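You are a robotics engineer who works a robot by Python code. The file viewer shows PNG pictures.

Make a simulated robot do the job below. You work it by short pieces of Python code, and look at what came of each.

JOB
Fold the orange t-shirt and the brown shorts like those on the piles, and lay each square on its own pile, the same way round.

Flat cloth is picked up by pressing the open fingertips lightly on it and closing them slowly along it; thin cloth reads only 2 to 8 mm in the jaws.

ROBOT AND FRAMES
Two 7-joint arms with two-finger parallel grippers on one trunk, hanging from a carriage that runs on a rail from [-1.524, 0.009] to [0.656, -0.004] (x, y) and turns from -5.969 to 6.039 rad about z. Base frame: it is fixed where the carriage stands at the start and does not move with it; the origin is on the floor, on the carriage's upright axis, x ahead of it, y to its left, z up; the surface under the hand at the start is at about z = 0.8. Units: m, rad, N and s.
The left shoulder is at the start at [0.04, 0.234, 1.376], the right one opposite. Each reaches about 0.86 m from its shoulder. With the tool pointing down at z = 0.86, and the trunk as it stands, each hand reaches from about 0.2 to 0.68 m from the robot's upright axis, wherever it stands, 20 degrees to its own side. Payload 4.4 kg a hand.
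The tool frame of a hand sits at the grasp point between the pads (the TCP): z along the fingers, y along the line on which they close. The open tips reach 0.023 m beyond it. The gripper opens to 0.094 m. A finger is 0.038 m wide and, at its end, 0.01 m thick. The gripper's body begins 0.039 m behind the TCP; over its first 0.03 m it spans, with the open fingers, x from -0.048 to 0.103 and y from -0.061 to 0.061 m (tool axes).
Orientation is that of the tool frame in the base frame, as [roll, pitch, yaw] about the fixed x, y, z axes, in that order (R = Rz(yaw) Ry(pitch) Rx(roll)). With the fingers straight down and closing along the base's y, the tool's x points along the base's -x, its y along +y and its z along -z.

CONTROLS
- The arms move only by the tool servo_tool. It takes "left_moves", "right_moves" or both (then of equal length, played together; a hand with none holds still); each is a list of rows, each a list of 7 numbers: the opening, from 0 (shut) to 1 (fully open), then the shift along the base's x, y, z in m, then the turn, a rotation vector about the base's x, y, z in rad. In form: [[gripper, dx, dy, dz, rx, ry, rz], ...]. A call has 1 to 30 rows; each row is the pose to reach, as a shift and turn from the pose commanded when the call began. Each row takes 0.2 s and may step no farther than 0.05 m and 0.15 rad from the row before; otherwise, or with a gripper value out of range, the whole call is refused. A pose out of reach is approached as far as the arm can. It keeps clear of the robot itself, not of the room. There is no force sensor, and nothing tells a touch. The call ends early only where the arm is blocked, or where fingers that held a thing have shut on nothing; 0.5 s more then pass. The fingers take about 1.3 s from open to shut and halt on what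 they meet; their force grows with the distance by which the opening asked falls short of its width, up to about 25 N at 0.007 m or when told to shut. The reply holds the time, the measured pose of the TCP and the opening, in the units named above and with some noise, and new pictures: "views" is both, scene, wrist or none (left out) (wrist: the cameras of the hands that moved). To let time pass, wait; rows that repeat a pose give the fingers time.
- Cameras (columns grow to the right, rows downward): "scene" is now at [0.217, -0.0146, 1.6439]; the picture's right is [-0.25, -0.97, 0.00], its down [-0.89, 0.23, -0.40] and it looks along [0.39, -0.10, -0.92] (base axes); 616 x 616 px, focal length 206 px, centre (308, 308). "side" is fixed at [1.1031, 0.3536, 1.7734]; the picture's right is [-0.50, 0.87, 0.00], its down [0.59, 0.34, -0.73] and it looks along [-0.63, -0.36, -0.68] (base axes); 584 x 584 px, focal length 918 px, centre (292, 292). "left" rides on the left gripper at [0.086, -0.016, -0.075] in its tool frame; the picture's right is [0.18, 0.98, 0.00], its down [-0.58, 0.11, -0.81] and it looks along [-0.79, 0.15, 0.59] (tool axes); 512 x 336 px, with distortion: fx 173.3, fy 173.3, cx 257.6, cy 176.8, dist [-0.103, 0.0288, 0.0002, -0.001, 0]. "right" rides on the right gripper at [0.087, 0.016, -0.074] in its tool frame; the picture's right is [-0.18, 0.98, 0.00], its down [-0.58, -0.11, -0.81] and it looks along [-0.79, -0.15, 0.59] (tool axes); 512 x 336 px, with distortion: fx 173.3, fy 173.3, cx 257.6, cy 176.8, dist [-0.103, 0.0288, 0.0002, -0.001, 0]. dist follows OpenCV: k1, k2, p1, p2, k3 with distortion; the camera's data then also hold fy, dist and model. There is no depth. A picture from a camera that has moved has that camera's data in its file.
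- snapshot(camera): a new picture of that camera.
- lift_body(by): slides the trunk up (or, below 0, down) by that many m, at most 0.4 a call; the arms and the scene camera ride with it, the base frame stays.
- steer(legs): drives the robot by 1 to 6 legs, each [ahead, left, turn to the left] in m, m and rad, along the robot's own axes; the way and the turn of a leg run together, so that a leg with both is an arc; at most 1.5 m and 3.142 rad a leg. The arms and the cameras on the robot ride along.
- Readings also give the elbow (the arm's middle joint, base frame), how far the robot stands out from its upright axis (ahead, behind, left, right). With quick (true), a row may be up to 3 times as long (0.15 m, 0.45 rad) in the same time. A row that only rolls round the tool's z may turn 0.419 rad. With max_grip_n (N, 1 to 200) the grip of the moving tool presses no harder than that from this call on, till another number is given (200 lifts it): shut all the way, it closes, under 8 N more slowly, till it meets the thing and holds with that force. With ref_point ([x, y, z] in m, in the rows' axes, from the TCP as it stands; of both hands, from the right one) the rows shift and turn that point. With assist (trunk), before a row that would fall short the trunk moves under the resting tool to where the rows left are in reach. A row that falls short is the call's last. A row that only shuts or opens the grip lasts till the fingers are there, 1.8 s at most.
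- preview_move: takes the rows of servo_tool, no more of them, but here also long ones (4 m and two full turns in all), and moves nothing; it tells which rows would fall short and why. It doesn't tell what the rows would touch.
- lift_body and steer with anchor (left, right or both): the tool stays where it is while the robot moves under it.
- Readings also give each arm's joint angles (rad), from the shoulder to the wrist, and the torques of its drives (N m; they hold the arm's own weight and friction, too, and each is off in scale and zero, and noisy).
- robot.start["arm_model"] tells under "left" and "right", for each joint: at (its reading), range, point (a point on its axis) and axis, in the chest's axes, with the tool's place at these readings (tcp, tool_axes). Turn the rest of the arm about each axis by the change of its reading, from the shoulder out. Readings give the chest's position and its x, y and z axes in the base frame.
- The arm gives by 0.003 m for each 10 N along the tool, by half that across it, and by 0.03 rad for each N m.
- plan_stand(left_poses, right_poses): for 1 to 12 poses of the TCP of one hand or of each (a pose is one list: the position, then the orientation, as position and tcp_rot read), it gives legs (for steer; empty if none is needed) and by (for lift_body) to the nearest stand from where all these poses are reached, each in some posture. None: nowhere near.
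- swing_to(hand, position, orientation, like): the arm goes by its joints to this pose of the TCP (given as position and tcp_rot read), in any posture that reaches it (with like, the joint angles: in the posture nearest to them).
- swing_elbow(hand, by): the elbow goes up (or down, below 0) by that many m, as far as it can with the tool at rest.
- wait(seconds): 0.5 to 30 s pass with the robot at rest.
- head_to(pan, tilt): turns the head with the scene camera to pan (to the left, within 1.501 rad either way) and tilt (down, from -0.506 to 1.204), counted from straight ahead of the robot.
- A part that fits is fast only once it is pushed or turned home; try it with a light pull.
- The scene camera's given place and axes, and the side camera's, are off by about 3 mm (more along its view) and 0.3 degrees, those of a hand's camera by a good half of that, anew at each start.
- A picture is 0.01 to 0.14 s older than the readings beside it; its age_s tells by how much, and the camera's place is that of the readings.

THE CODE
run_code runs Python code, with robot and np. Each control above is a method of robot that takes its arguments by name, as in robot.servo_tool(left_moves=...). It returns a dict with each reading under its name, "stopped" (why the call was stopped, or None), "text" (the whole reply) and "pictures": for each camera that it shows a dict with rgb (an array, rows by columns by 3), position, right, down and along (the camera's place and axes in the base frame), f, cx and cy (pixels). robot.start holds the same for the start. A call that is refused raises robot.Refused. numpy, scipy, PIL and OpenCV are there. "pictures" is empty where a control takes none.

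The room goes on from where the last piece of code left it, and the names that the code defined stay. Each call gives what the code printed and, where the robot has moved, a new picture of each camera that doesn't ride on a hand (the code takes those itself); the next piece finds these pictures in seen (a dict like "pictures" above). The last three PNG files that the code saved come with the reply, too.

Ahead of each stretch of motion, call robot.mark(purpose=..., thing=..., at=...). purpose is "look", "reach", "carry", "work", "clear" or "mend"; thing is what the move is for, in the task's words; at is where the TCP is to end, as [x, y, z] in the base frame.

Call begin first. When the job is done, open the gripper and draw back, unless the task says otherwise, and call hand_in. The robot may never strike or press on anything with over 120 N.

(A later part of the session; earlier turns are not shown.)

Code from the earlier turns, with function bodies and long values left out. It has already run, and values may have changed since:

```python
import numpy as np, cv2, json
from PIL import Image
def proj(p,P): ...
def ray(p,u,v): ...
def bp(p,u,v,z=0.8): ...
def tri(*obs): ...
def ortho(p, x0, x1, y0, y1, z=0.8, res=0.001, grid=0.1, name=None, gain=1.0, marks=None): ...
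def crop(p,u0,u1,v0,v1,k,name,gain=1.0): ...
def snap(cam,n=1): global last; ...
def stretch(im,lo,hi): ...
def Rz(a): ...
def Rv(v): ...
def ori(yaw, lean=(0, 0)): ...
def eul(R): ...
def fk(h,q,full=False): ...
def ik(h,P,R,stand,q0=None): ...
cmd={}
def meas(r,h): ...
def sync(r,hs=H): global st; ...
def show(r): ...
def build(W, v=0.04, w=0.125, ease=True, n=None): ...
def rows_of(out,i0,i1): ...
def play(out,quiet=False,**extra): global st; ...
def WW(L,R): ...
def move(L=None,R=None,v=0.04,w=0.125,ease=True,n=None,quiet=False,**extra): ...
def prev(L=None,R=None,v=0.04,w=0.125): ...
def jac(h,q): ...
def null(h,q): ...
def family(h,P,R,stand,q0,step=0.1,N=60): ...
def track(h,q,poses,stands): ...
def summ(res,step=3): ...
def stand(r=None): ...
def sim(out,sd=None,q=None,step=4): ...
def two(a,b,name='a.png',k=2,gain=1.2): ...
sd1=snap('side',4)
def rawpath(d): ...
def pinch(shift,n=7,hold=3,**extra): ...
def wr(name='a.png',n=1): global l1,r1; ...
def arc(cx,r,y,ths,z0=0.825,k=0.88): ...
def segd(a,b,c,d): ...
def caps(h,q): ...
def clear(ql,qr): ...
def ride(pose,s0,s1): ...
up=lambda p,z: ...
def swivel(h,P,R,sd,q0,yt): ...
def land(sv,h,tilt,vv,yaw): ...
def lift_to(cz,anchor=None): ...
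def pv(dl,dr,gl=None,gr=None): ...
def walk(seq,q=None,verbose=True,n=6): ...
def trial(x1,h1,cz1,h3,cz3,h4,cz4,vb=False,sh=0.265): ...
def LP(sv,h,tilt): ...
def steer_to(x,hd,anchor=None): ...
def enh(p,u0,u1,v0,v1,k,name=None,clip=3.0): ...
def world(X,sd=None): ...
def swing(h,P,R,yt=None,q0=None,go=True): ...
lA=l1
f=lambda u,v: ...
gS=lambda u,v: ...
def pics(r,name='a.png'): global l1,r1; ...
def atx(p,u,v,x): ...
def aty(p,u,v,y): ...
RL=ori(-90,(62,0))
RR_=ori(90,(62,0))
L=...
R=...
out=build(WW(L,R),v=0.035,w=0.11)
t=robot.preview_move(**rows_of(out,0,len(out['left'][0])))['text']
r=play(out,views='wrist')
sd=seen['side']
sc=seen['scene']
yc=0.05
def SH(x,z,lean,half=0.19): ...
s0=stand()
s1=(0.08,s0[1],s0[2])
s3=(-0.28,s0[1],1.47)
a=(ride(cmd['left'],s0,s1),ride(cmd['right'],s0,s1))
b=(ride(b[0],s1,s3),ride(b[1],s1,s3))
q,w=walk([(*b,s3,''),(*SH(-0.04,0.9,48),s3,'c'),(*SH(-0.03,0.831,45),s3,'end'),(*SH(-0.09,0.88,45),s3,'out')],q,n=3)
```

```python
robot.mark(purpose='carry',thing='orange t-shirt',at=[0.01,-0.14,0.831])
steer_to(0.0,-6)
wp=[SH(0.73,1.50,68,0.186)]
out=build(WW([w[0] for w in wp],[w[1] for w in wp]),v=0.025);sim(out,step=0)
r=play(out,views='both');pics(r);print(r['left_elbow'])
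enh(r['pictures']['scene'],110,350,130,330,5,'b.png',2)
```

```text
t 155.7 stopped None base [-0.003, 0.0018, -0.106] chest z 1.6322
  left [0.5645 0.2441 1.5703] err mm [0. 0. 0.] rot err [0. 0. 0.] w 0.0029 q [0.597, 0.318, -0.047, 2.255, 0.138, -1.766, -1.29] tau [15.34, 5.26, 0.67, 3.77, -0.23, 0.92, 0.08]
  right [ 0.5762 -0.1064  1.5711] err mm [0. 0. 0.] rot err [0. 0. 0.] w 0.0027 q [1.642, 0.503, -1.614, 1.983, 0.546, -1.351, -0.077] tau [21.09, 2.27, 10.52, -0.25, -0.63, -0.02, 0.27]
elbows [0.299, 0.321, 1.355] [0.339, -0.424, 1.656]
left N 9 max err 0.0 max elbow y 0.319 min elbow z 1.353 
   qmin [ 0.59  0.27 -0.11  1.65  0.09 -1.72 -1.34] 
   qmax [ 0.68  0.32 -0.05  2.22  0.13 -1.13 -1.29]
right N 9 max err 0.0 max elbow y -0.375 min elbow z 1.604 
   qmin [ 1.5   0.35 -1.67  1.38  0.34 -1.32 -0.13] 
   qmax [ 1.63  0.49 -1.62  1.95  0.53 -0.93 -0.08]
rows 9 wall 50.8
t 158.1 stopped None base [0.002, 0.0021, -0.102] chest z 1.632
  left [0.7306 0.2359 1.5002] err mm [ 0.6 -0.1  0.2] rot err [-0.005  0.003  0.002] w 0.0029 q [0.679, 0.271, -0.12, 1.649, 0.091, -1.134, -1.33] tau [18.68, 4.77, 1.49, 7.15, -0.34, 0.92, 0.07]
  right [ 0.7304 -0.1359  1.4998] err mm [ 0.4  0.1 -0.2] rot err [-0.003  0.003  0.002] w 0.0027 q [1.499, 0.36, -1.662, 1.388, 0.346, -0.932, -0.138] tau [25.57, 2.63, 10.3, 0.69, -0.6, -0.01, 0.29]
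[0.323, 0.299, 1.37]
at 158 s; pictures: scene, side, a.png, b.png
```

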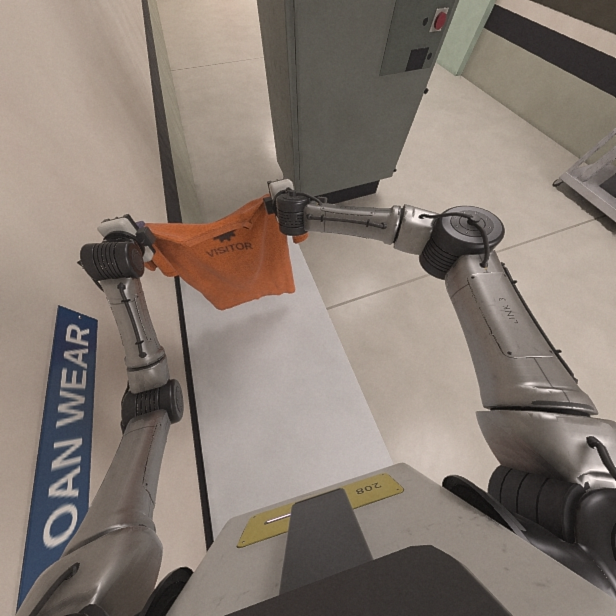

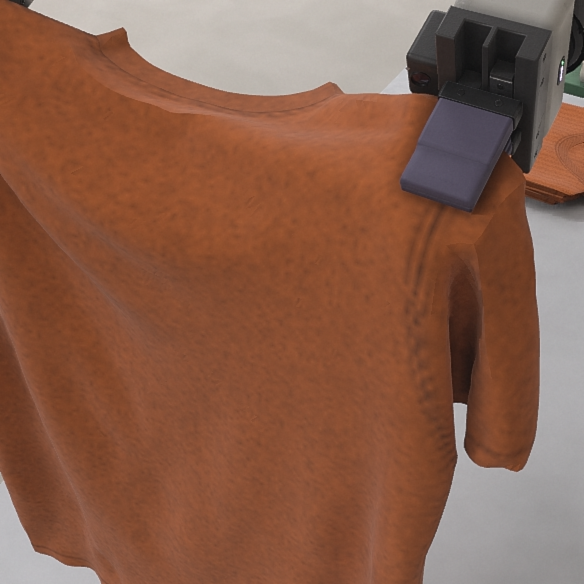

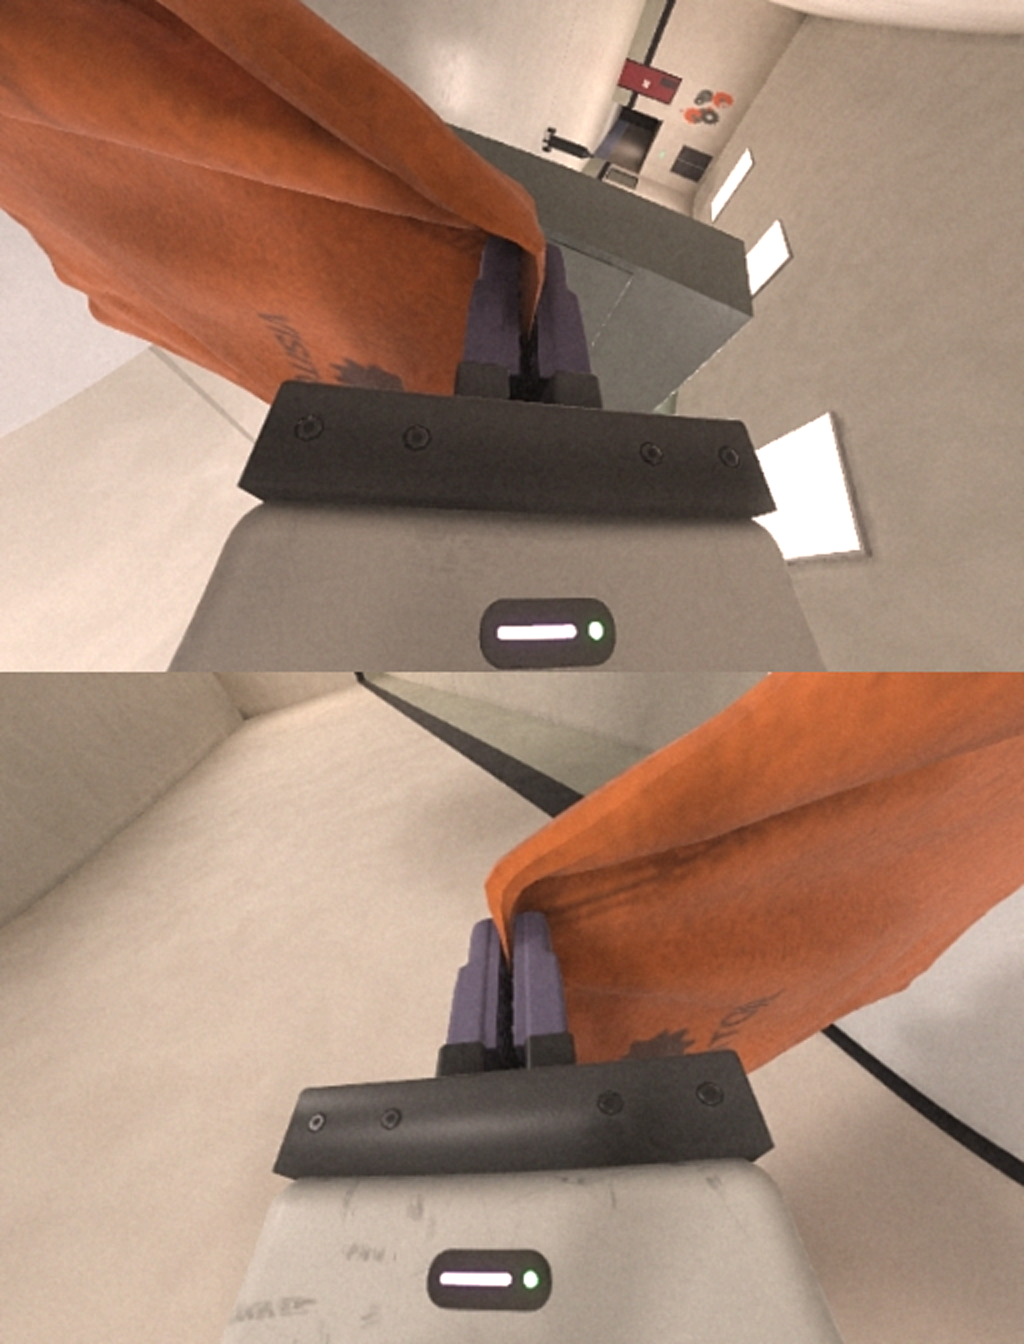

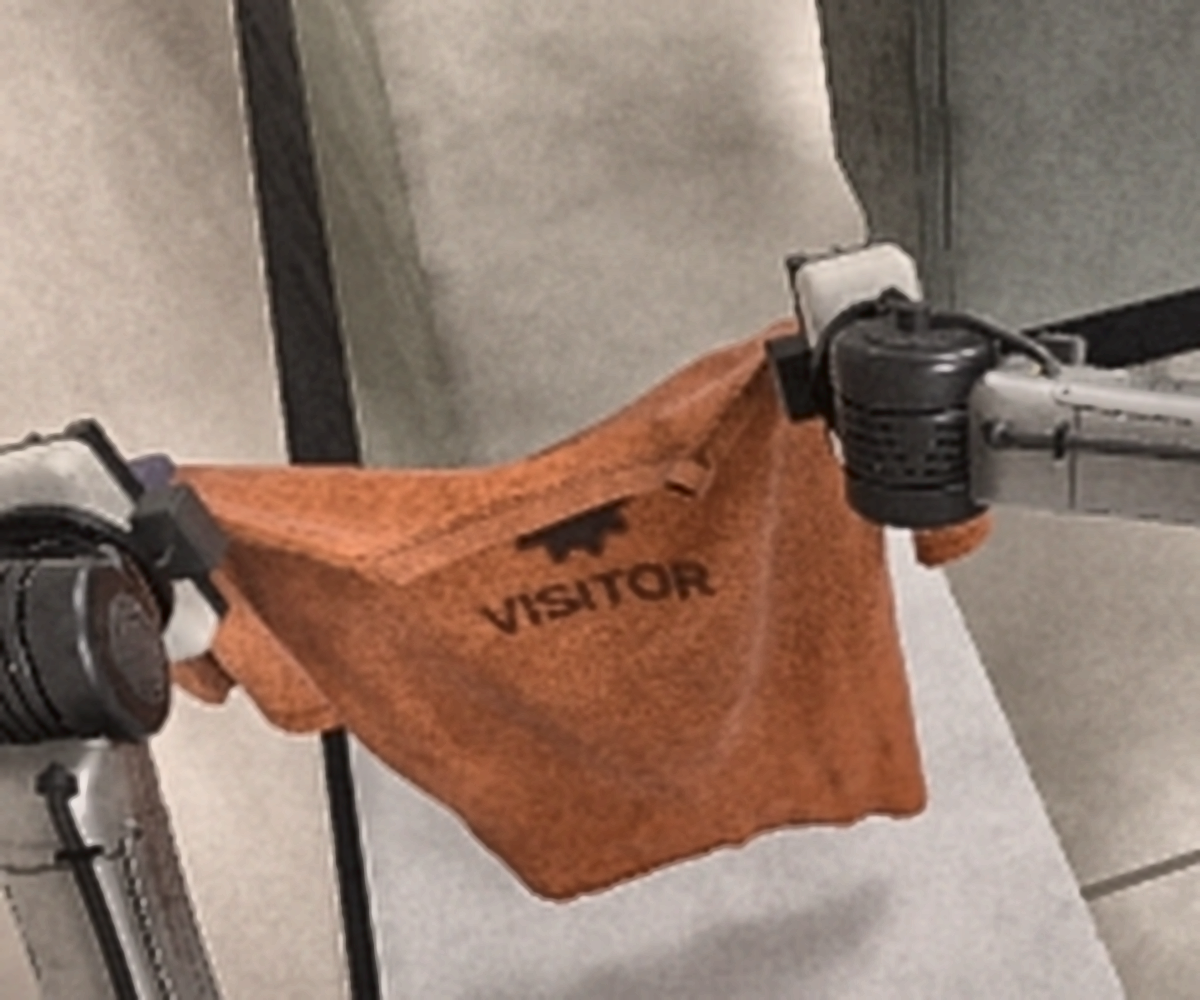

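```python
wp=[SH(0.70,1.44,67,0.193),SH(0.60,1.33,62,0.194),SH(0.45,1.16,54,0.194)]
out=build(WW([w[0] for w in wp],[w[1] for w in wp]),v=0.035);sim(out,step=0)
r=play(out,views='wrist');pics(r);print(r['left_elbow'])
```

```text
left N 15 max err 0.0002 max elbow y 0.322 min elbow z 1.268 
   qmin [-0.29  0.21 -0.12  1.68 -0.11 -1.12 -1.33] 
   qmax [ 0.64  0.29 -0.06  1.97  0.09 -0.71 -1.21]
right N 15 max err 0.0002 max elbow y -0.383 min elbow z 1.413 
   qmin [ 0.9   0.38 -1.9   1.43 -0.24 -1.22 -0.11] 
   qmax [ 1.48  0.53 -1.67  1.8   0.31 -0.95  0.29]
rows 15 wall 91.0
t 163.7 stopped None base [0.002, 0.0021, -0.102] chest z 1.6323
  left [0.4502 0.244  1.1598] err mm [ 0.2  0.  -0.2] rot err [ 0.002 -0.002 -0.002] w 0.0029 q [-0.281, 0.208, -0.058, 1.913, -0.101, -0.705, -1.22] tau [3.99, 3.78, 0.18, 7.53, -0.28, 0.68, 0.02]
  right [ 0.45   -0.1441  1.1594] err mm [ 0.  -0.1 -0.6] rot err [-0.002 -0.003  0.002] w 0.0027 q [0.897, 0.52, -1.892, 1.768, -0.241, -1.208, 0.29] tau [16.32, 3.63, 7.13, 4.84, -0.51, -0.45, 0.27]
[-0.0, 0.312, 1.271]
at 164 s; pictures: scene, side, a.png
```

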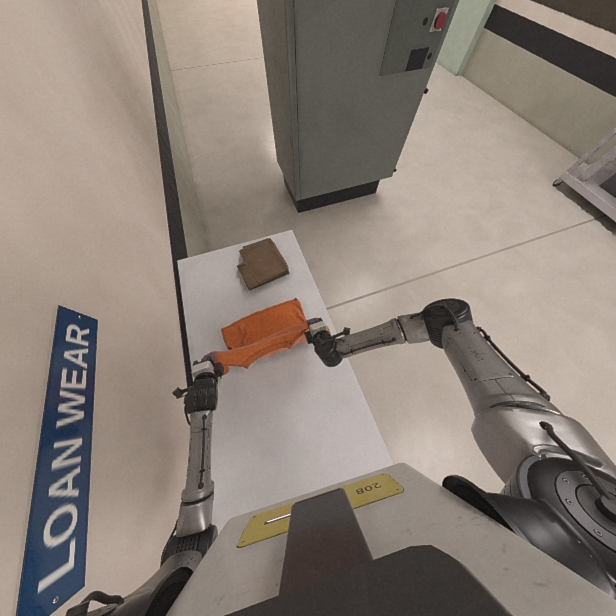

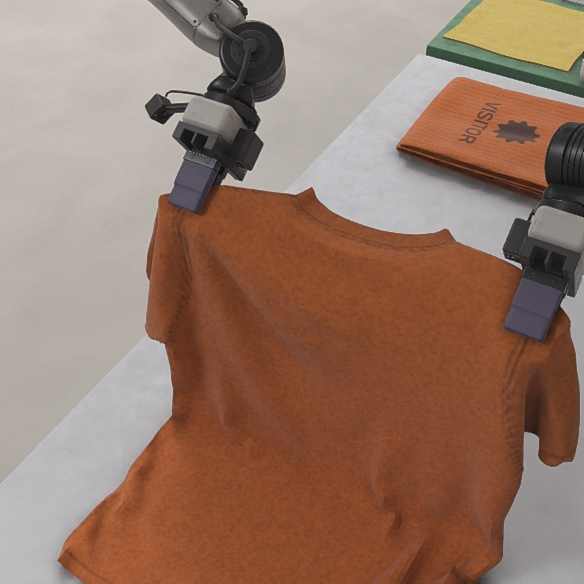

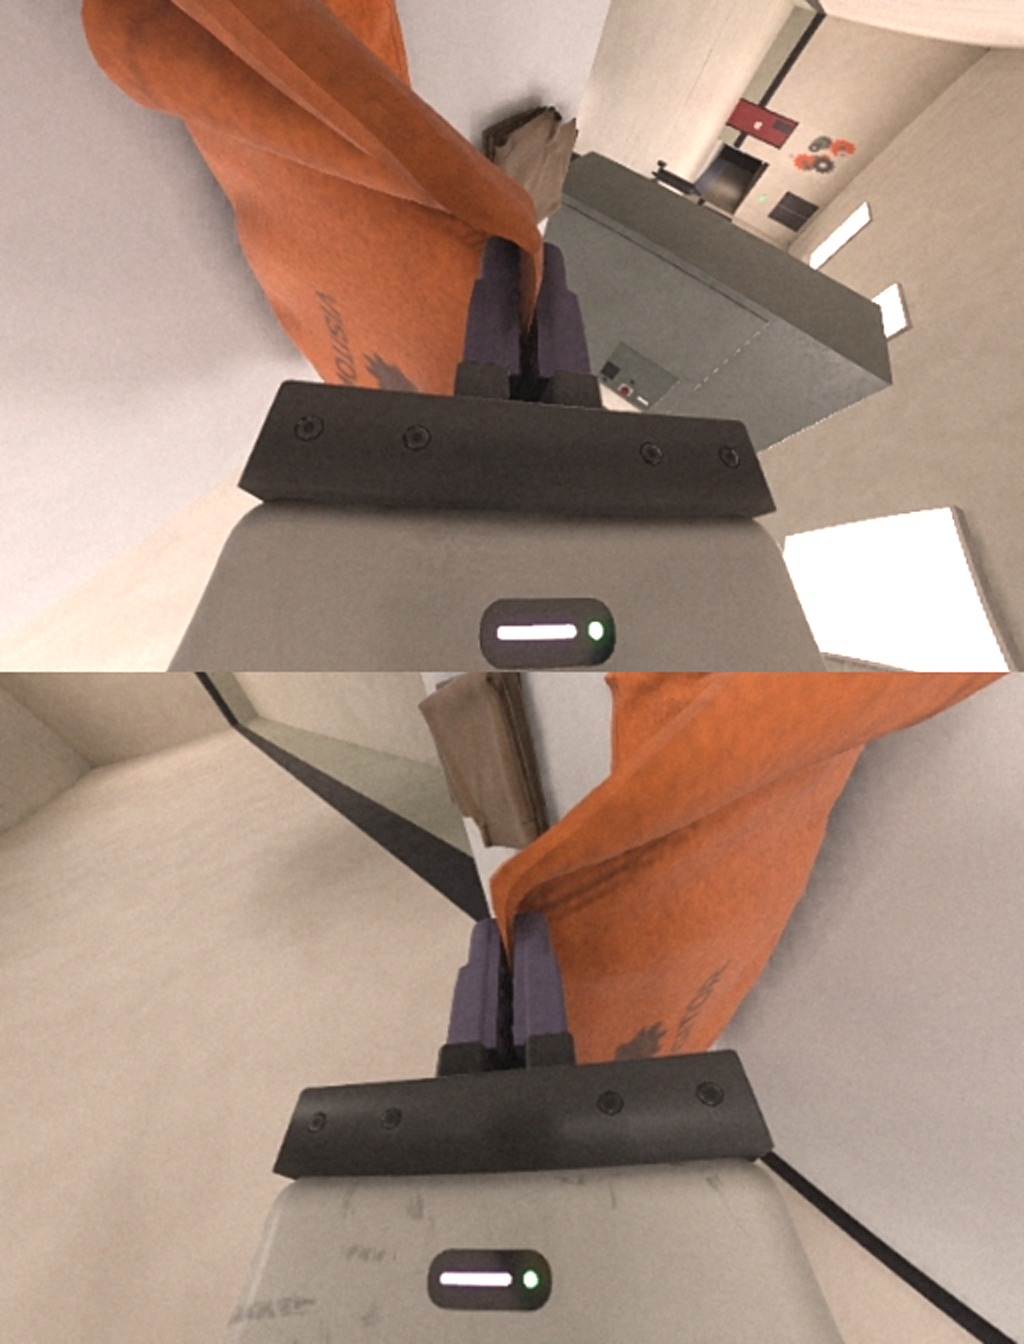

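```python
steer_to(-0.25,-5.8)
lift_to(1.50)
wp=[SH(0.09,0.96,50,0.194),SH(0.02,0.885,48,0.194),SH(0.005,0.848,46,0.194)]
out=build(WW([w[0] for w in wp],[w[1] for w in wp]),v=0.03);sim(out,step=0)
r=play(out,views='wrist');pics(r);print(r['left_elbow'])
```

```text
t 168.5 stopped None base [-0.2537, 0.0025, -0.102] chest z 1.6323
  left [0.1991 0.2442 1.1601] err mm [0. 0. 0.] rot err [0. 0. 0.] w 0.0029 q [-0.279, 0.208, -0.058, 1.915, -0.101, -0.707, -1.22] tau [3.29, 2.99, 0.46, 7.57, -0.33, 0.9, 0.12]
  right [ 0.1985 -0.1439  1.16  ] err mm [0. 0. 0.] rot err [0. 0. 0.] w 0.0027 q [0.899, 0.52, -1.892, 1.768, -0.239, -1.208, 0.288] tau [15.38, 4.3, 7.17, 4.69, -0.52, -0.29, 0.35]
elbows [-0.251, 0.313, 1.271] [0.004, -0.4231, 1.413]
t 170.7 stopped None base [-0.2541, 0.0012, -0.101] chest z 1.5
  left [0.1986 0.2441 1.0283] err mm [0. 0. 0.] rot err [0. 0. 0.] w 0.0029 q [-0.281, 0.208, -0.058, 1.915, -0.101, -0.707, -1.222] tau [3.88, 2.65, 0.2, 7.48, -0.3, 0.92, 0.09]
  right [ 0.1982 -0.1443  1.0284] err mm [0. 0. 0.] rot err [0. 0. 0.] w 0.0027 q [0.899, 0.522, -1.89, 1.77, -0.239, -1.208, 0.286] tau [15.33, 3.39, 6.96, 4.29, -0.54, -0.26, 0.29]
elbows [-0.252, 0.313, 1.139] [0.003, -0.424, 1.281]
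left N 11 max err 0.0002 max elbow y 0.311 min elbow z 1.141 
   qmin [-0.6   0.04 -0.06  1.55 -0.28 -0.69 -1.22] 
   qmax [-0.31  0.21  0.01  1.93 -0.11 -0.19 -1.18]
right N 11 max err 0.0002 max elbow y -0.382 min elbow z 1.184 
   qmin [ 0.5   0.43 -2.04  1.47 -0.53 -1.29  0.3 ] 
   qmax [ 0.88  0.53 -1.9   1.81 -0.25 -1.2   0.58]
rows 11 wall 45.5
t 174.1 stopped None base [-0.2541, 0.0012, -0.101] chest z 1.4999
  left [0.0062 0.2446 0.8481] err mm [1.2 0.6 0.1] rot err [ 0.004  0.    -0.004] w 0.0027 q [-0.571, 0.047, 0.009, 1.55, -0.307, -0.19, -1.154] tau [-3.48, 1.08, -1.24, 5.65, -0.01, 0.55, 0.11]
  right [ 0.0044 -0.1436  0.8473] err mm [-0.6  0.4 -0.7] rot err [ 0.005  0.    -0.002] w 0.0027 q [0.501, 0.426, -2.039, 1.47, -0.531, -1.197, 0.581] tau [8.66, 4.08, 3.53, 5.09, -0.28, -0.42, 0.3]
[-0.362, 0.267, 1.168]
at 174 s; pictures: scene, side, a.png
```

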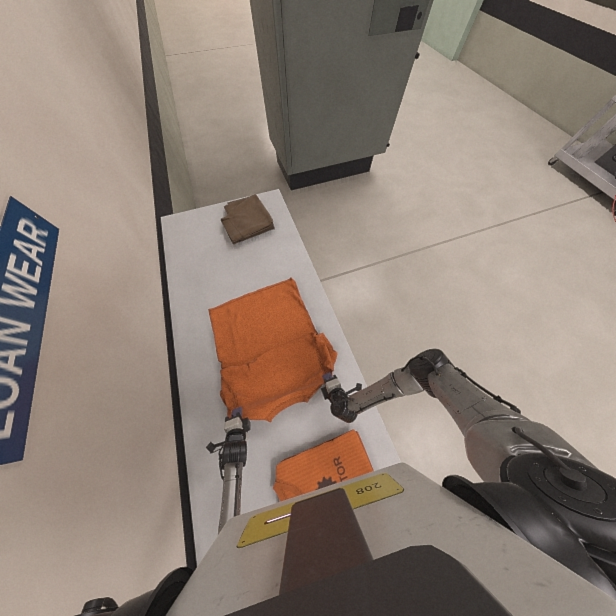

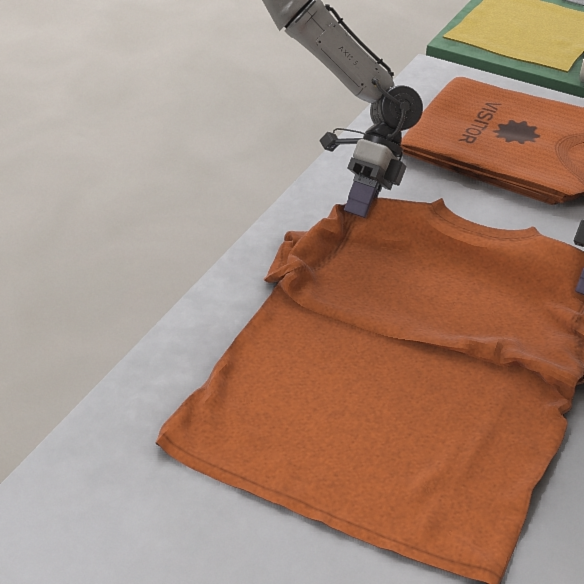

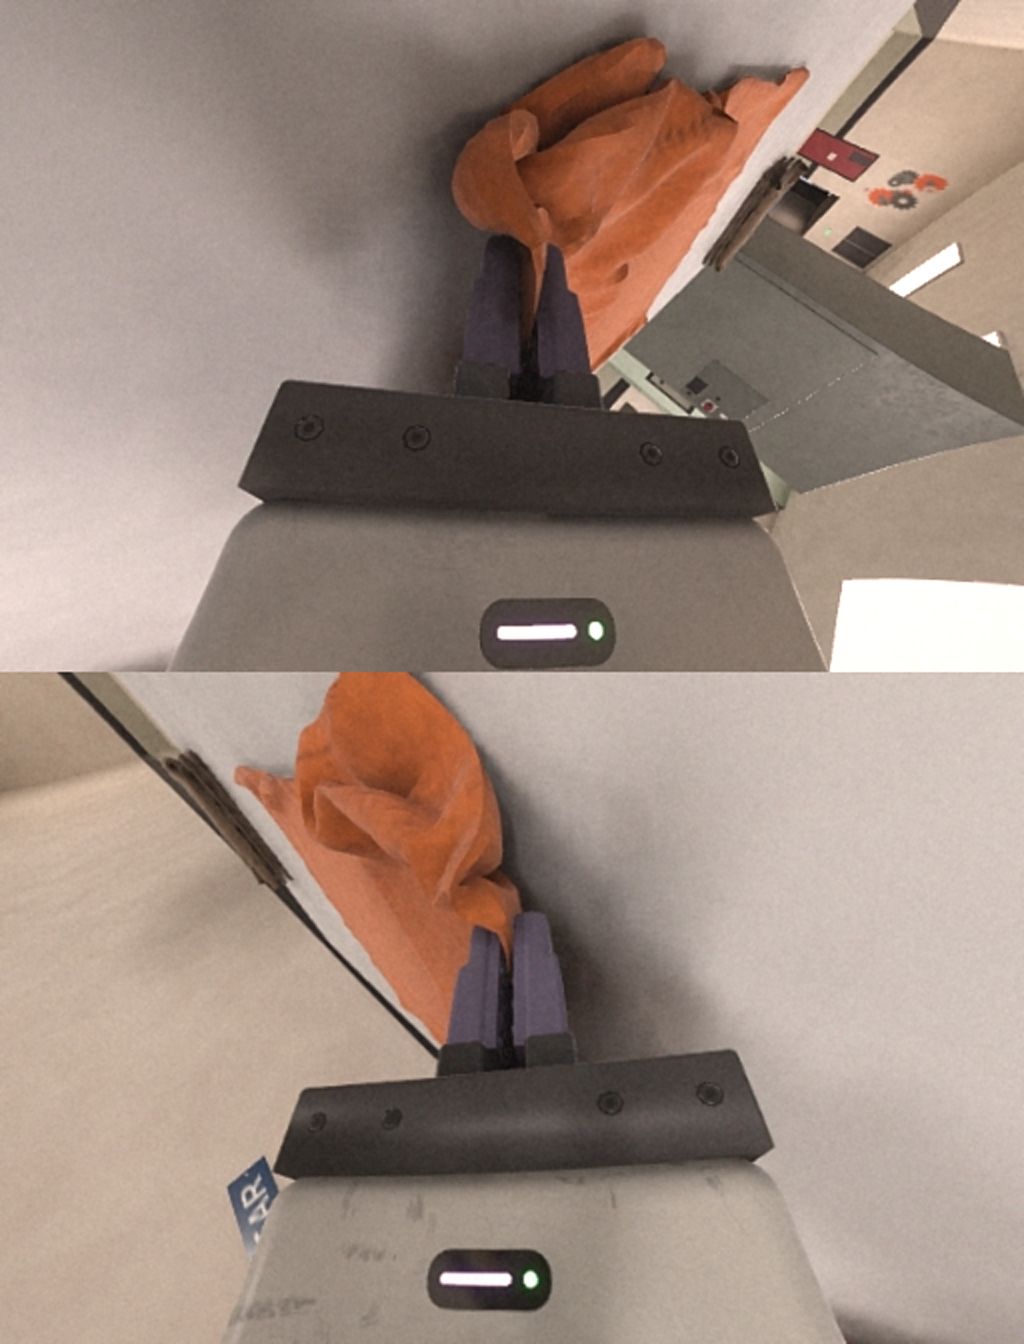

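```python
sd=seen['side'];print(bp(sd,157,443,0.803).round(3),bp(sd,500,583,0.803).round(3),bp(sd,400,339,0.81).round(3))
robot.mark(purpose='mend',thing='orange t-shirt',at=[-0.075,-0.144,0.84])
wp=[SH(0.08,0.96,50,0.194),SH(0.19,1.10,52,0.194),SH(0.22,1.16,54,0.194)]
wp2=[SH(0.10,1.055,50,0.194),SH(-0.02,0.935,46,0.194),SH(-0.08,0.85,40,0.194)]
o=sim(build(WW([w[0] for w in wp+wp2],[w[1] for w in wp+wp2]),v=0.035),step=3)
r=move([w[0] for w in wp],[w[1] for w in wp],v=0.035)
```

```text
[ 0.547 -0.172  0.803] [0.512 0.29  0.803] [0.221 0.027 0.81 ]
left N 25 max err 0.0003 max elbow y 0.34 min elbow z 1.141 
   qmin [-0.76  0.05 -0.07  1.6  -0.33 -1.13 -1.22] 
   qmax [-0.15  0.3  -0.    2.23  0.01 -0.21 -1.12]
    0 [-0.57  0.06 -0.    1.6  -0.29 -0.23 -1.15] err 0.0 elbow [-0.364  0.27   1.169]
    3 [-0.56  0.14 -0.05  1.86 -0.22 -0.46 -1.15] err 0.0 elbow [-0.354  0.298  1.169]
    6 [-0.44  0.22 -0.07  2.04 -0.13 -0.73 -1.18] err 0.0 elbow [-0.309  0.322  1.155]
    9 [-0.25  0.28 -0.07  2.15 -0.03 -1.   -1.21] err 0.0 elbow [-0.239  0.336  1.143]
    12 [-0.21  0.29 -0.06  2.22 -0.01 -1.1  -1.22] err 0.0 elbow [-0.224  0.34   1.142]
    15 [-0.52  0.24 -0.06  2.19 -0.12 -0.82 -1.18] err 0.0 elbow [-0.334  0.331  1.168]
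    18 [-0.69  0.17 -0.05  2.06 -0.22 -0.56 -1.14] err 0.0 elbow [-0.395  0.311  1.195]
    21 [-0.76  0.09 -0.03  1.84 -0.3  -0.33 -1.13] err 0.0 elbow [-0.421  0.286  1.208]
    24 [-0.74  0.05 -0.01  1.63 -0.33 -0.21 -1.12] err 0.0 elbow [-0.417  0.27   1.203]
right N 25 max err 0.0002 max elbow y -0.388 min elbow z 1.178 
   qmin [ 0.43  0.44 -2.1   1.52 -0.51 -1.44  0.12] 
   qmax [ 1.09  0.61 -1.79  2.09  0.02 -1.22  0.58]
    0 [ 0.53  0.44 -2.03  1.52 -0.51 -1.22  0.55] err 0.0 elbow [-0.088 -0.388  1.19 ]
    3 [ 0.67  0.52 -1.99  1.76 -0.42 -1.3   0.42] err 0.0 elbow [-0.054 -0.418  1.227]
    6 [ 0.84  0.57 -1.92  1.92 -0.26 -1.32  0.29] err 0.0 elbow [-0.018 -0.437  1.27 ]
    9 [ 1.01  0.59 -1.84  2.   -0.07 -1.33  0.17] err 0.0 elbow [ 0.015 -0.448  1.318]
    12 [ 1.06  0.61 -1.81  2.07 -0.01 -1.37  0.14] err 0.0 elbow [ 0.022 -0.453  1.335]
    15 [ 0.86  0.61 -1.93  2.08 -0.24 -1.43  0.25] err 0.0 elbow [-0.02  -0.45   1.279]
    18 [ 0.69  0.58 -2.02  1.98 -0.41 -1.44  0.36] err 0.0 elbow [-0.059 -0.438  1.237]
    21 [ 0.53  0.52 -2.08  1.78 -0.5  -1.39  0.49] err 0.0 elbow [-0.097 -0.415  1.201]
    24 [ 0.43  0.46 -2.1   1.59 -0.51 -1.29  0.58] err 0.0 elbow [-0.121 -0.392  1.178]
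rows 13 wall 43.1
t 177.3 stopped None base [-0.2541, 0.0012, -0.101] chest z 1.4998
  left [0.2205 0.2442 1.1598] err mm [ 0.5  0.2 -0.2] rot err [-0.     0.004  0.   ] w 0.0029 q [-0.154, 0.279, -0.042, 2.217, 0.01, -1.131, -1.246] tau [4.96, 4.8, 0.97, 6.96, -0.34, 0.93, 0.05]
  right [ 0.2199 -0.1435  1.1597] err mm [-0.1  0.5 -0.3] rot err [-0.002  0.002 -0.   ] w 0.0027 q [1.089, 0.602, -1.784, 2.051, 0.016, -1.349, 0.11] tau [16.35, 3.1, 8.33, 4.08, -0.65, -0.16, 0.3]
at 177 s; pictures: scene, side
```

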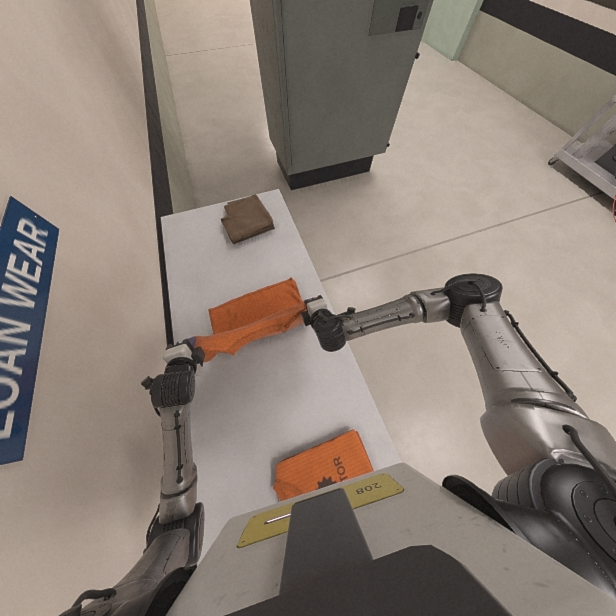

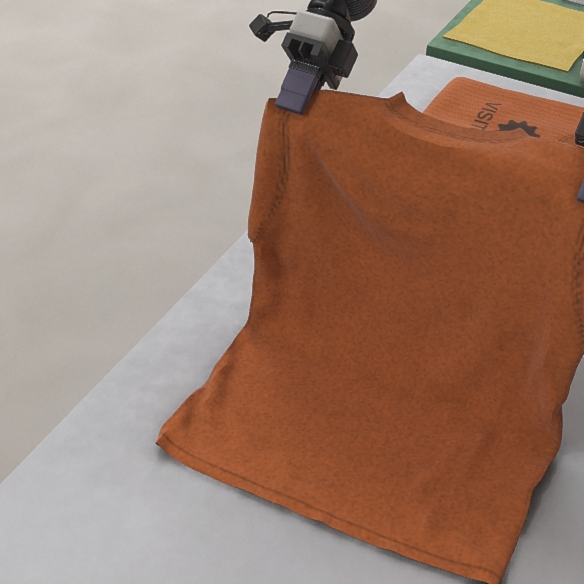

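```python
robot.mark(purpose='carry',thing='orange t-shirt',at=[-0.09,-0.144,0.84])
wp2=[SH(0.09,1.05,50,0.194),SH(-0.025,0.935,45,0.194),SH(-0.088,0.85,38,0.194)]
r=move([w[0] for w in wp2],[w[1] for w in wp2],v=0.033,views='both');pics(r)
ortho(r['pictures']['scene'],-0.25,0.65,-0.35,0.5,z=0.805,res=0.0008,name='b.png',gain=1.2)
```

```text
rows 15 wall 51.1
t 181.2 stopped None base [-0.2541, 0.0012, -0.101] chest z 1.4998
  left [-0.0866  0.2445  0.85  ] err mm [ 1.4  0.5 -0. ] rot err [-0.002  0.002  0.001] w 0.0027 q [-0.754, 0.056, -0.019, 1.651, -0.298, -0.253, -1.138] tau [-7.28, 0.37, -0.89, 5.49, -0.15, 0.53, 0.08]
  right [-0.0877 -0.1435  0.8494] err mm [ 0.3  0.5 -0.6] rot err [-0.002 -0.003 -0.002] w 0.0027 q [0.428, 0.466, -2.1, 1.6, -0.487, -1.285, 0.559] tau [6.25, 4.81, 2.44, 6.05, -0.12, -0.31, 0.27]
at 181 s; pictures: scene, side, a.png, b.png
```

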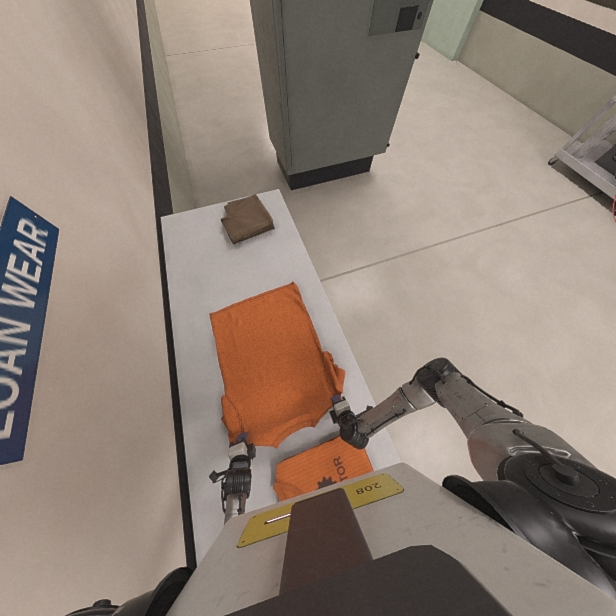

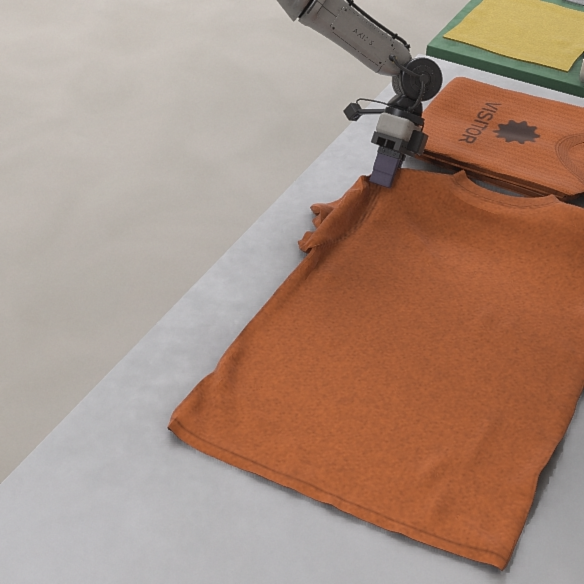

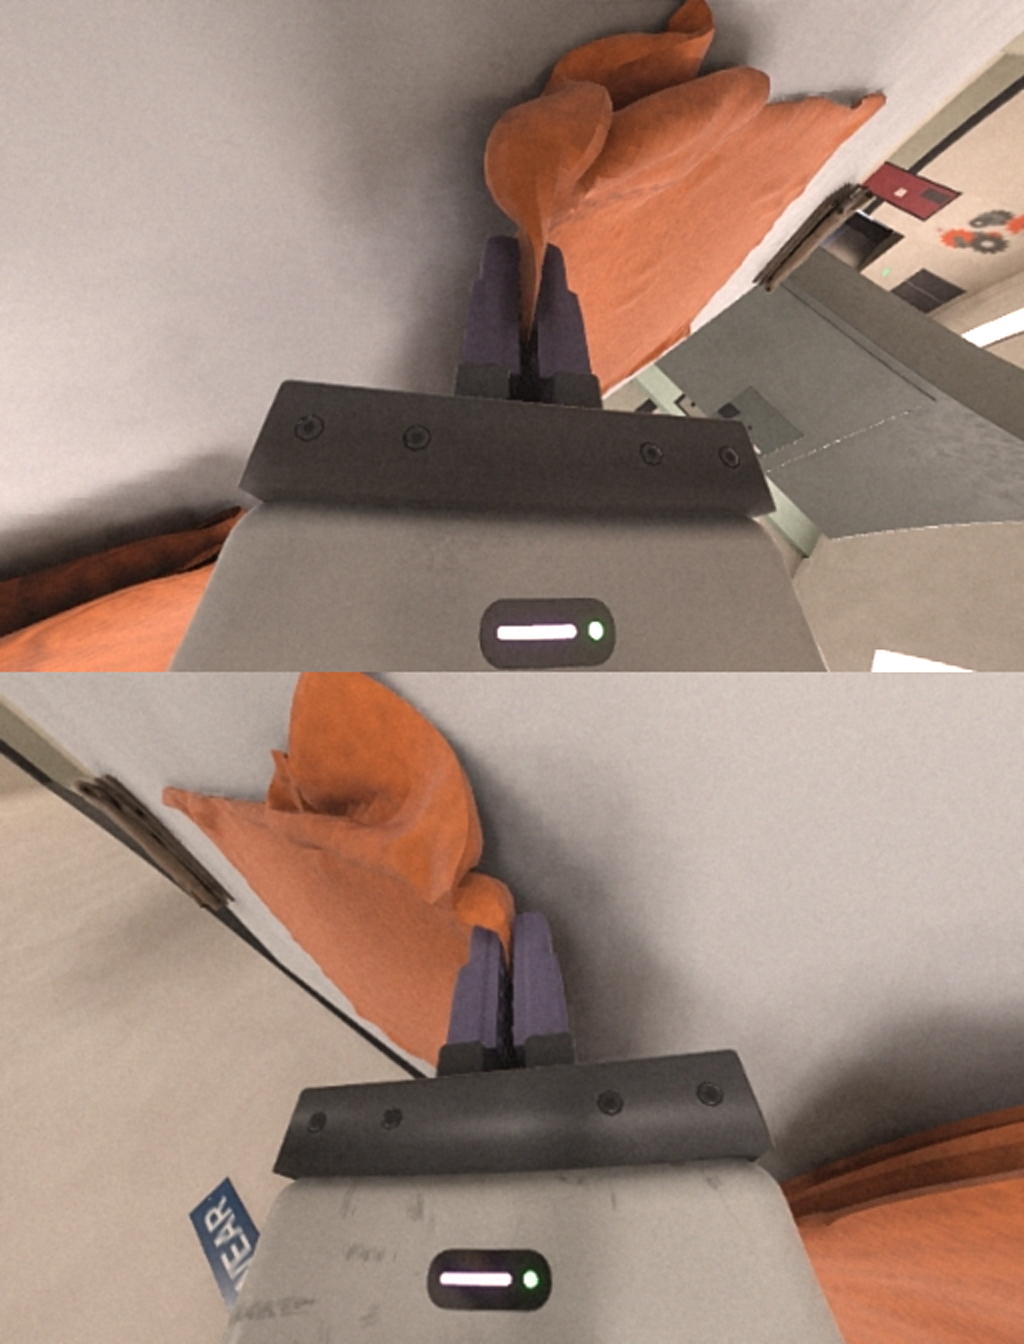

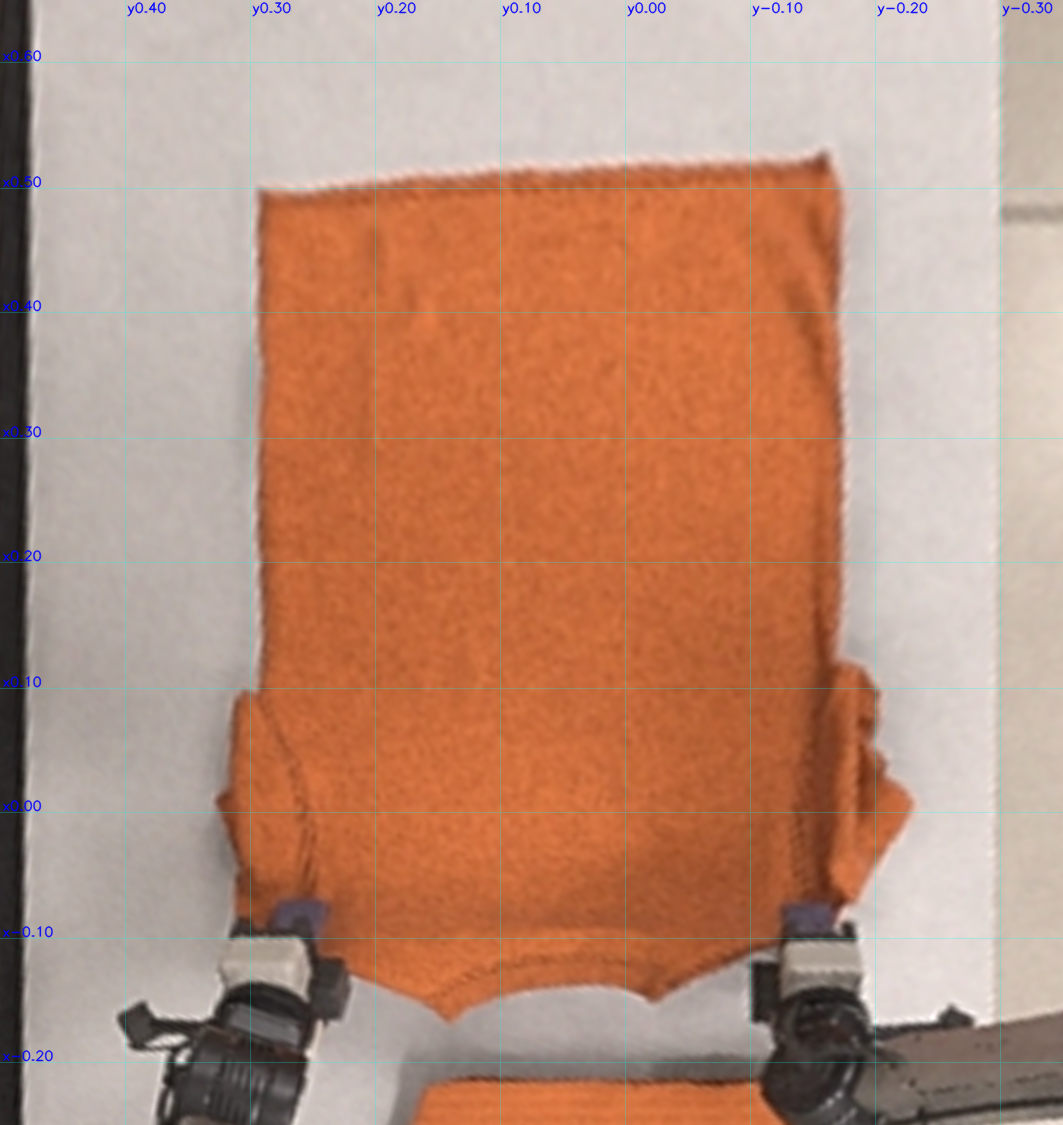

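```python
robot.mark(purpose='clear',thing='orange t-shirt',at=[0.0,-0.21,0.92])
gg=0.03/0.094
wp=[(SH(-0.092,0.838,38,0.194),0),(SH(-0.097,0.841,38,0.194),gg),(SH(-0.125,0.862,35,0.194),gg),(SH(-0.11,0.91,22,0.205),0.5)]
L=[w[0]+(x,) for w,x in wp]+[([0.02,0.30,0.925],ori(-90),0.7)];R=[w[1]+(x,) for w,x in wp]+[([0.02,-0.195,0.925],ori(90),0.7)]
out=build(WW(L,R),v=[0.008,0.002,0.015,0.03,0.035]);sim(out,step=4)
r=play(out,views='both');pics(r);print(r['left_elbow'],r['stands out'])
ortho(r['pictures']['scene'],-0.25,0.65,-0.35,0.5,z=0.805,res=0.0008,name='b.png',gain=1.2)
```

```text
left N 15 max err 0.0003 max elbow y 0.391 min elbow z 1.173 
   qmin [-0.86  0.04 -0.12  1.6  -0.31 -1.39 -1.24] 
   qmax [-0.41  0.43 -0.01  2.    0.35 -0.21 -1.13]
    0 [-0.75  0.05 -0.02  1.63 -0.3  -0.24 -1.14] err 0.0 elbow [-0.419  0.272  1.204]
    4 [-0.75  0.04 -0.01  1.61 -0.31 -0.21 -1.14] err 0.0 elbow [-0.42   0.269  1.205]
    8 [-0.86  0.16 -0.09  1.87 -0.2  -0.54 -1.13] err 0.0 elbow [-0.444  0.313  1.235]
    12 [-0.57  0.39 -0.12  1.96  0.23 -1.24 -1.21] err 0.0 elbow [-0.337  0.385  1.191]
    14 [-0.41  0.43 -0.12  1.87  0.35 -1.39 -1.24] err 0.0 elbow [-0.282  0.391  1.173]
right N 15 max err 0.0003 max elbow y -0.388 min elbow z 1.174 
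   qmin [ 0.4   0.45 -2.12  1.55 -0.5  -1.33 -0.07] 
   qmax [ 0.88  0.63 -2.03  1.95  0.68 -1.    0.58]
    0 [ 0.42  0.46 -2.1   1.59 -0.49 -1.28  0.57] err 0.0 elbow [-0.125 -0.392  1.177]
    4 [ 0.41  0.45 -2.1   1.56 -0.5  -1.27  0.58] err 0.0 elbow [-0.129 -0.389  1.174]
    8 [ 0.46  0.55 -2.1   1.83 -0.32 -1.33  0.44] err 0.0 elbow [-0.121 -0.423  1.194]
    12 [ 0.78  0.63 -2.04  1.9   0.4  -1.09  0.1 ] err 0.0 elbow [-0.046 -0.457  1.263]
    14 [ 0.88  0.61 -2.03  1.79  0.68 -1.   -0.07] err 0.0 elbow [-0.018 -0.453  1.284]
rows 15 wall 34.5
t 184.7 stopped None base [-0.2541, 0.0012, -0.101] chest z 1.5002
  left [0.0206 0.301  0.9249] err mm [ 0.6  1.  -0.1] rot err [-0.002  0.004  0.   ] w 0.0643 q [-0.414, 0.4, -0.086, 1.864, 0.333, -1.405, -1.274] tau [1.28, 7.13, 1.09, 6.22, -0.12, -0.06, 0.08]
  right [ 0.0208 -0.1943  0.9244] err mm [ 0.8  0.7 -0.6] rot err [ 0.002 -0.002 -0.   ] w 0.0643 q [0.89, 0.607, -2.042, 1.784, 0.682, -0.988, -0.07] tau [13.72, 4.47, 5.83, 4.3, 0.24, -0.02, 0.28]
[-0.284, 0.384, 1.171] [0.36, 0.14, 0.45, 0.5]
at 185 s; pictures: scene, side, a.png, b.png
```

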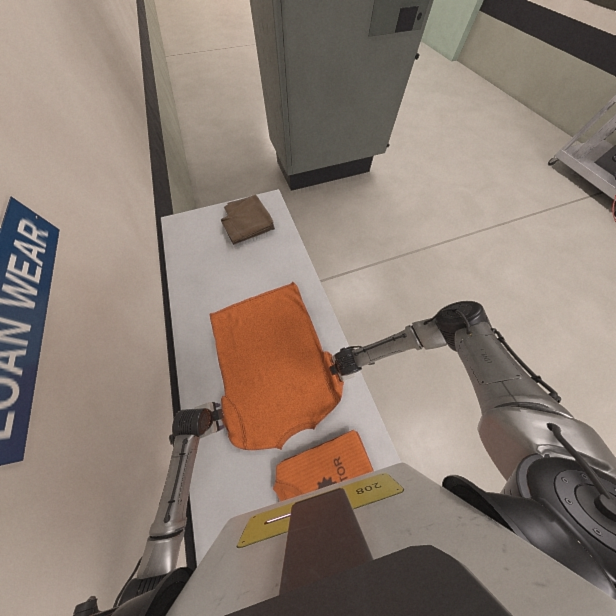

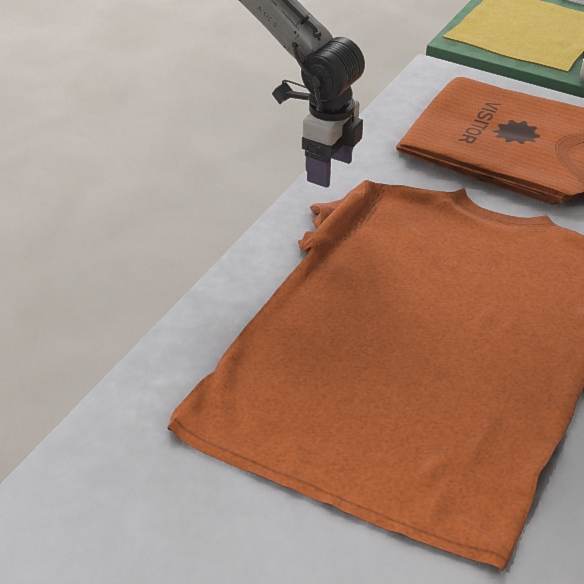

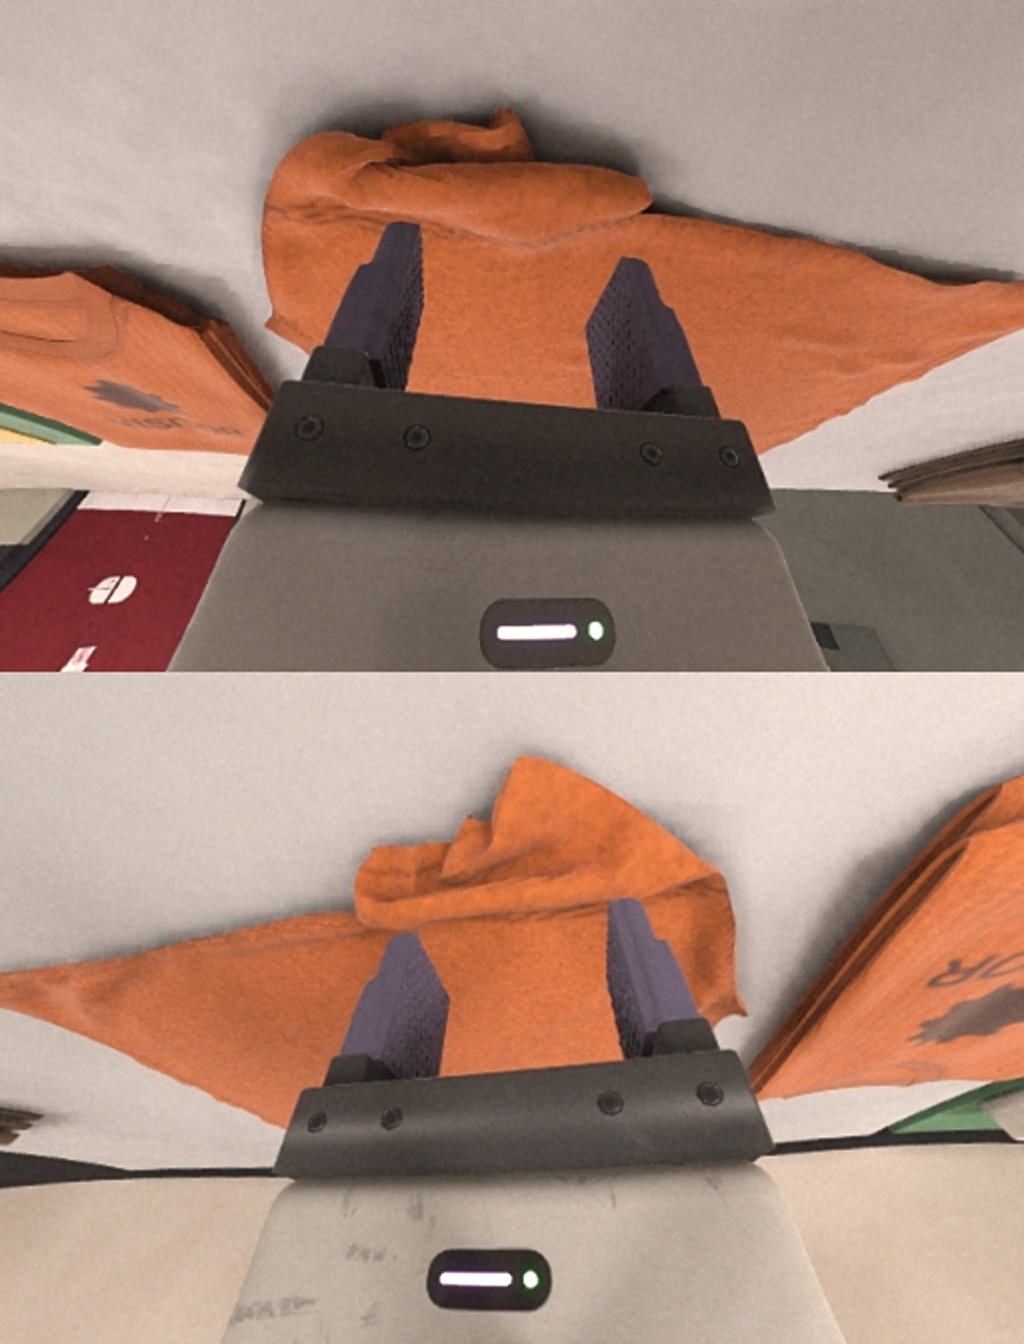

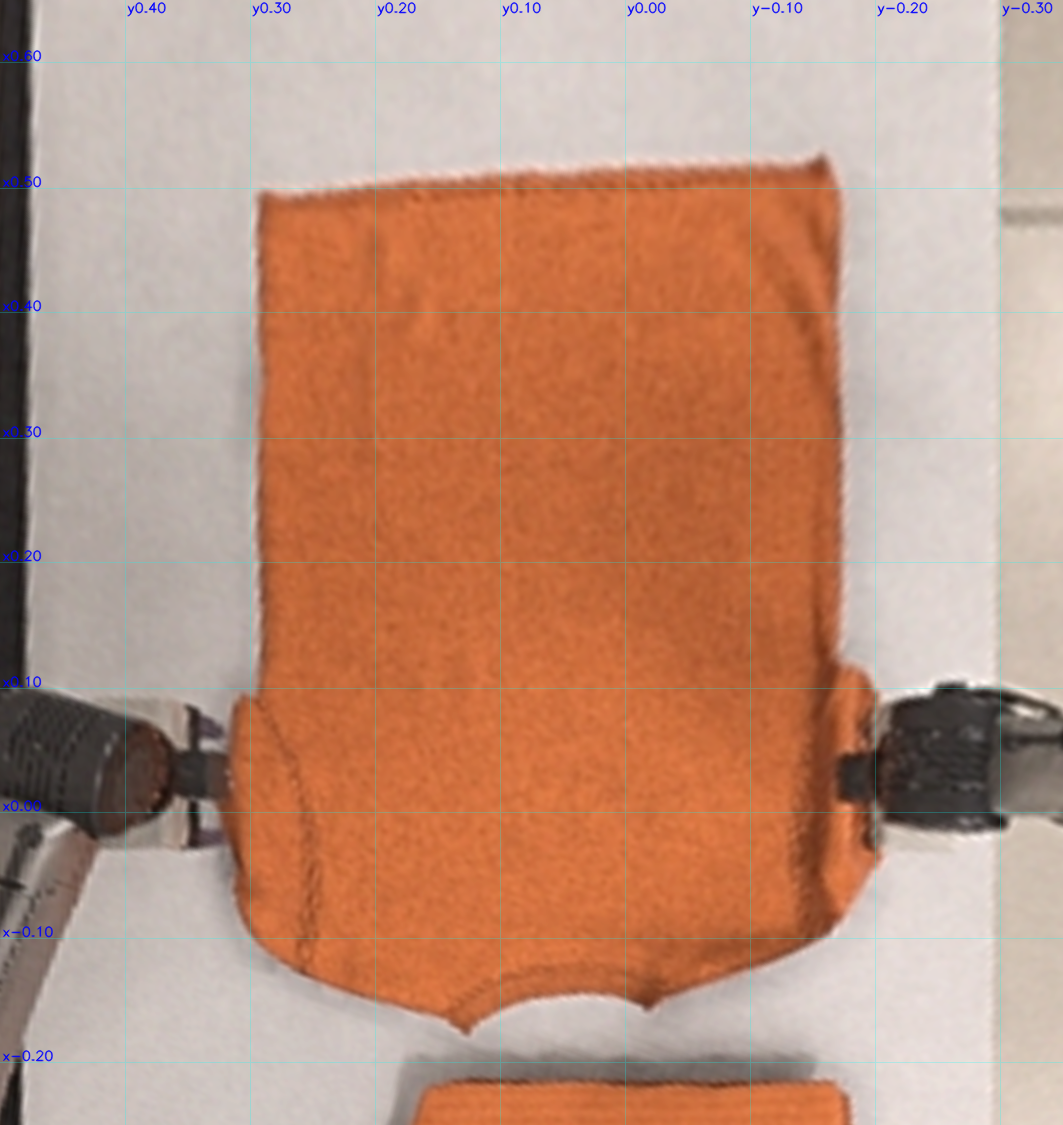

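```python
l1=snap('left',4);r1=snap('right',4);sd=snap('side',3)
a=enh(l1,120,340,40,140,6,None,2);b=enh(r1,160,380,30,140,6,None,2)
Image.fromarray(np.vstack([a,b])).save('a.png')
a=ortho(l1,-0.15,0.15,0.2,0.4,z=0.81,res=0.0004,grid=0.05,gain=1.2);b=ortho(r1,-0.15,0.15,-0.3,-0.1,z=0.81,res=0.0004,grid=0.05,gain=1.2)
Image.fromarray(np.hstack([a,b])).save('b.png')
enh(sd,280,400,165,285,8,'c.png',2)
```

```text
at 185 s; pictures: a.png, b.png, c.png
```

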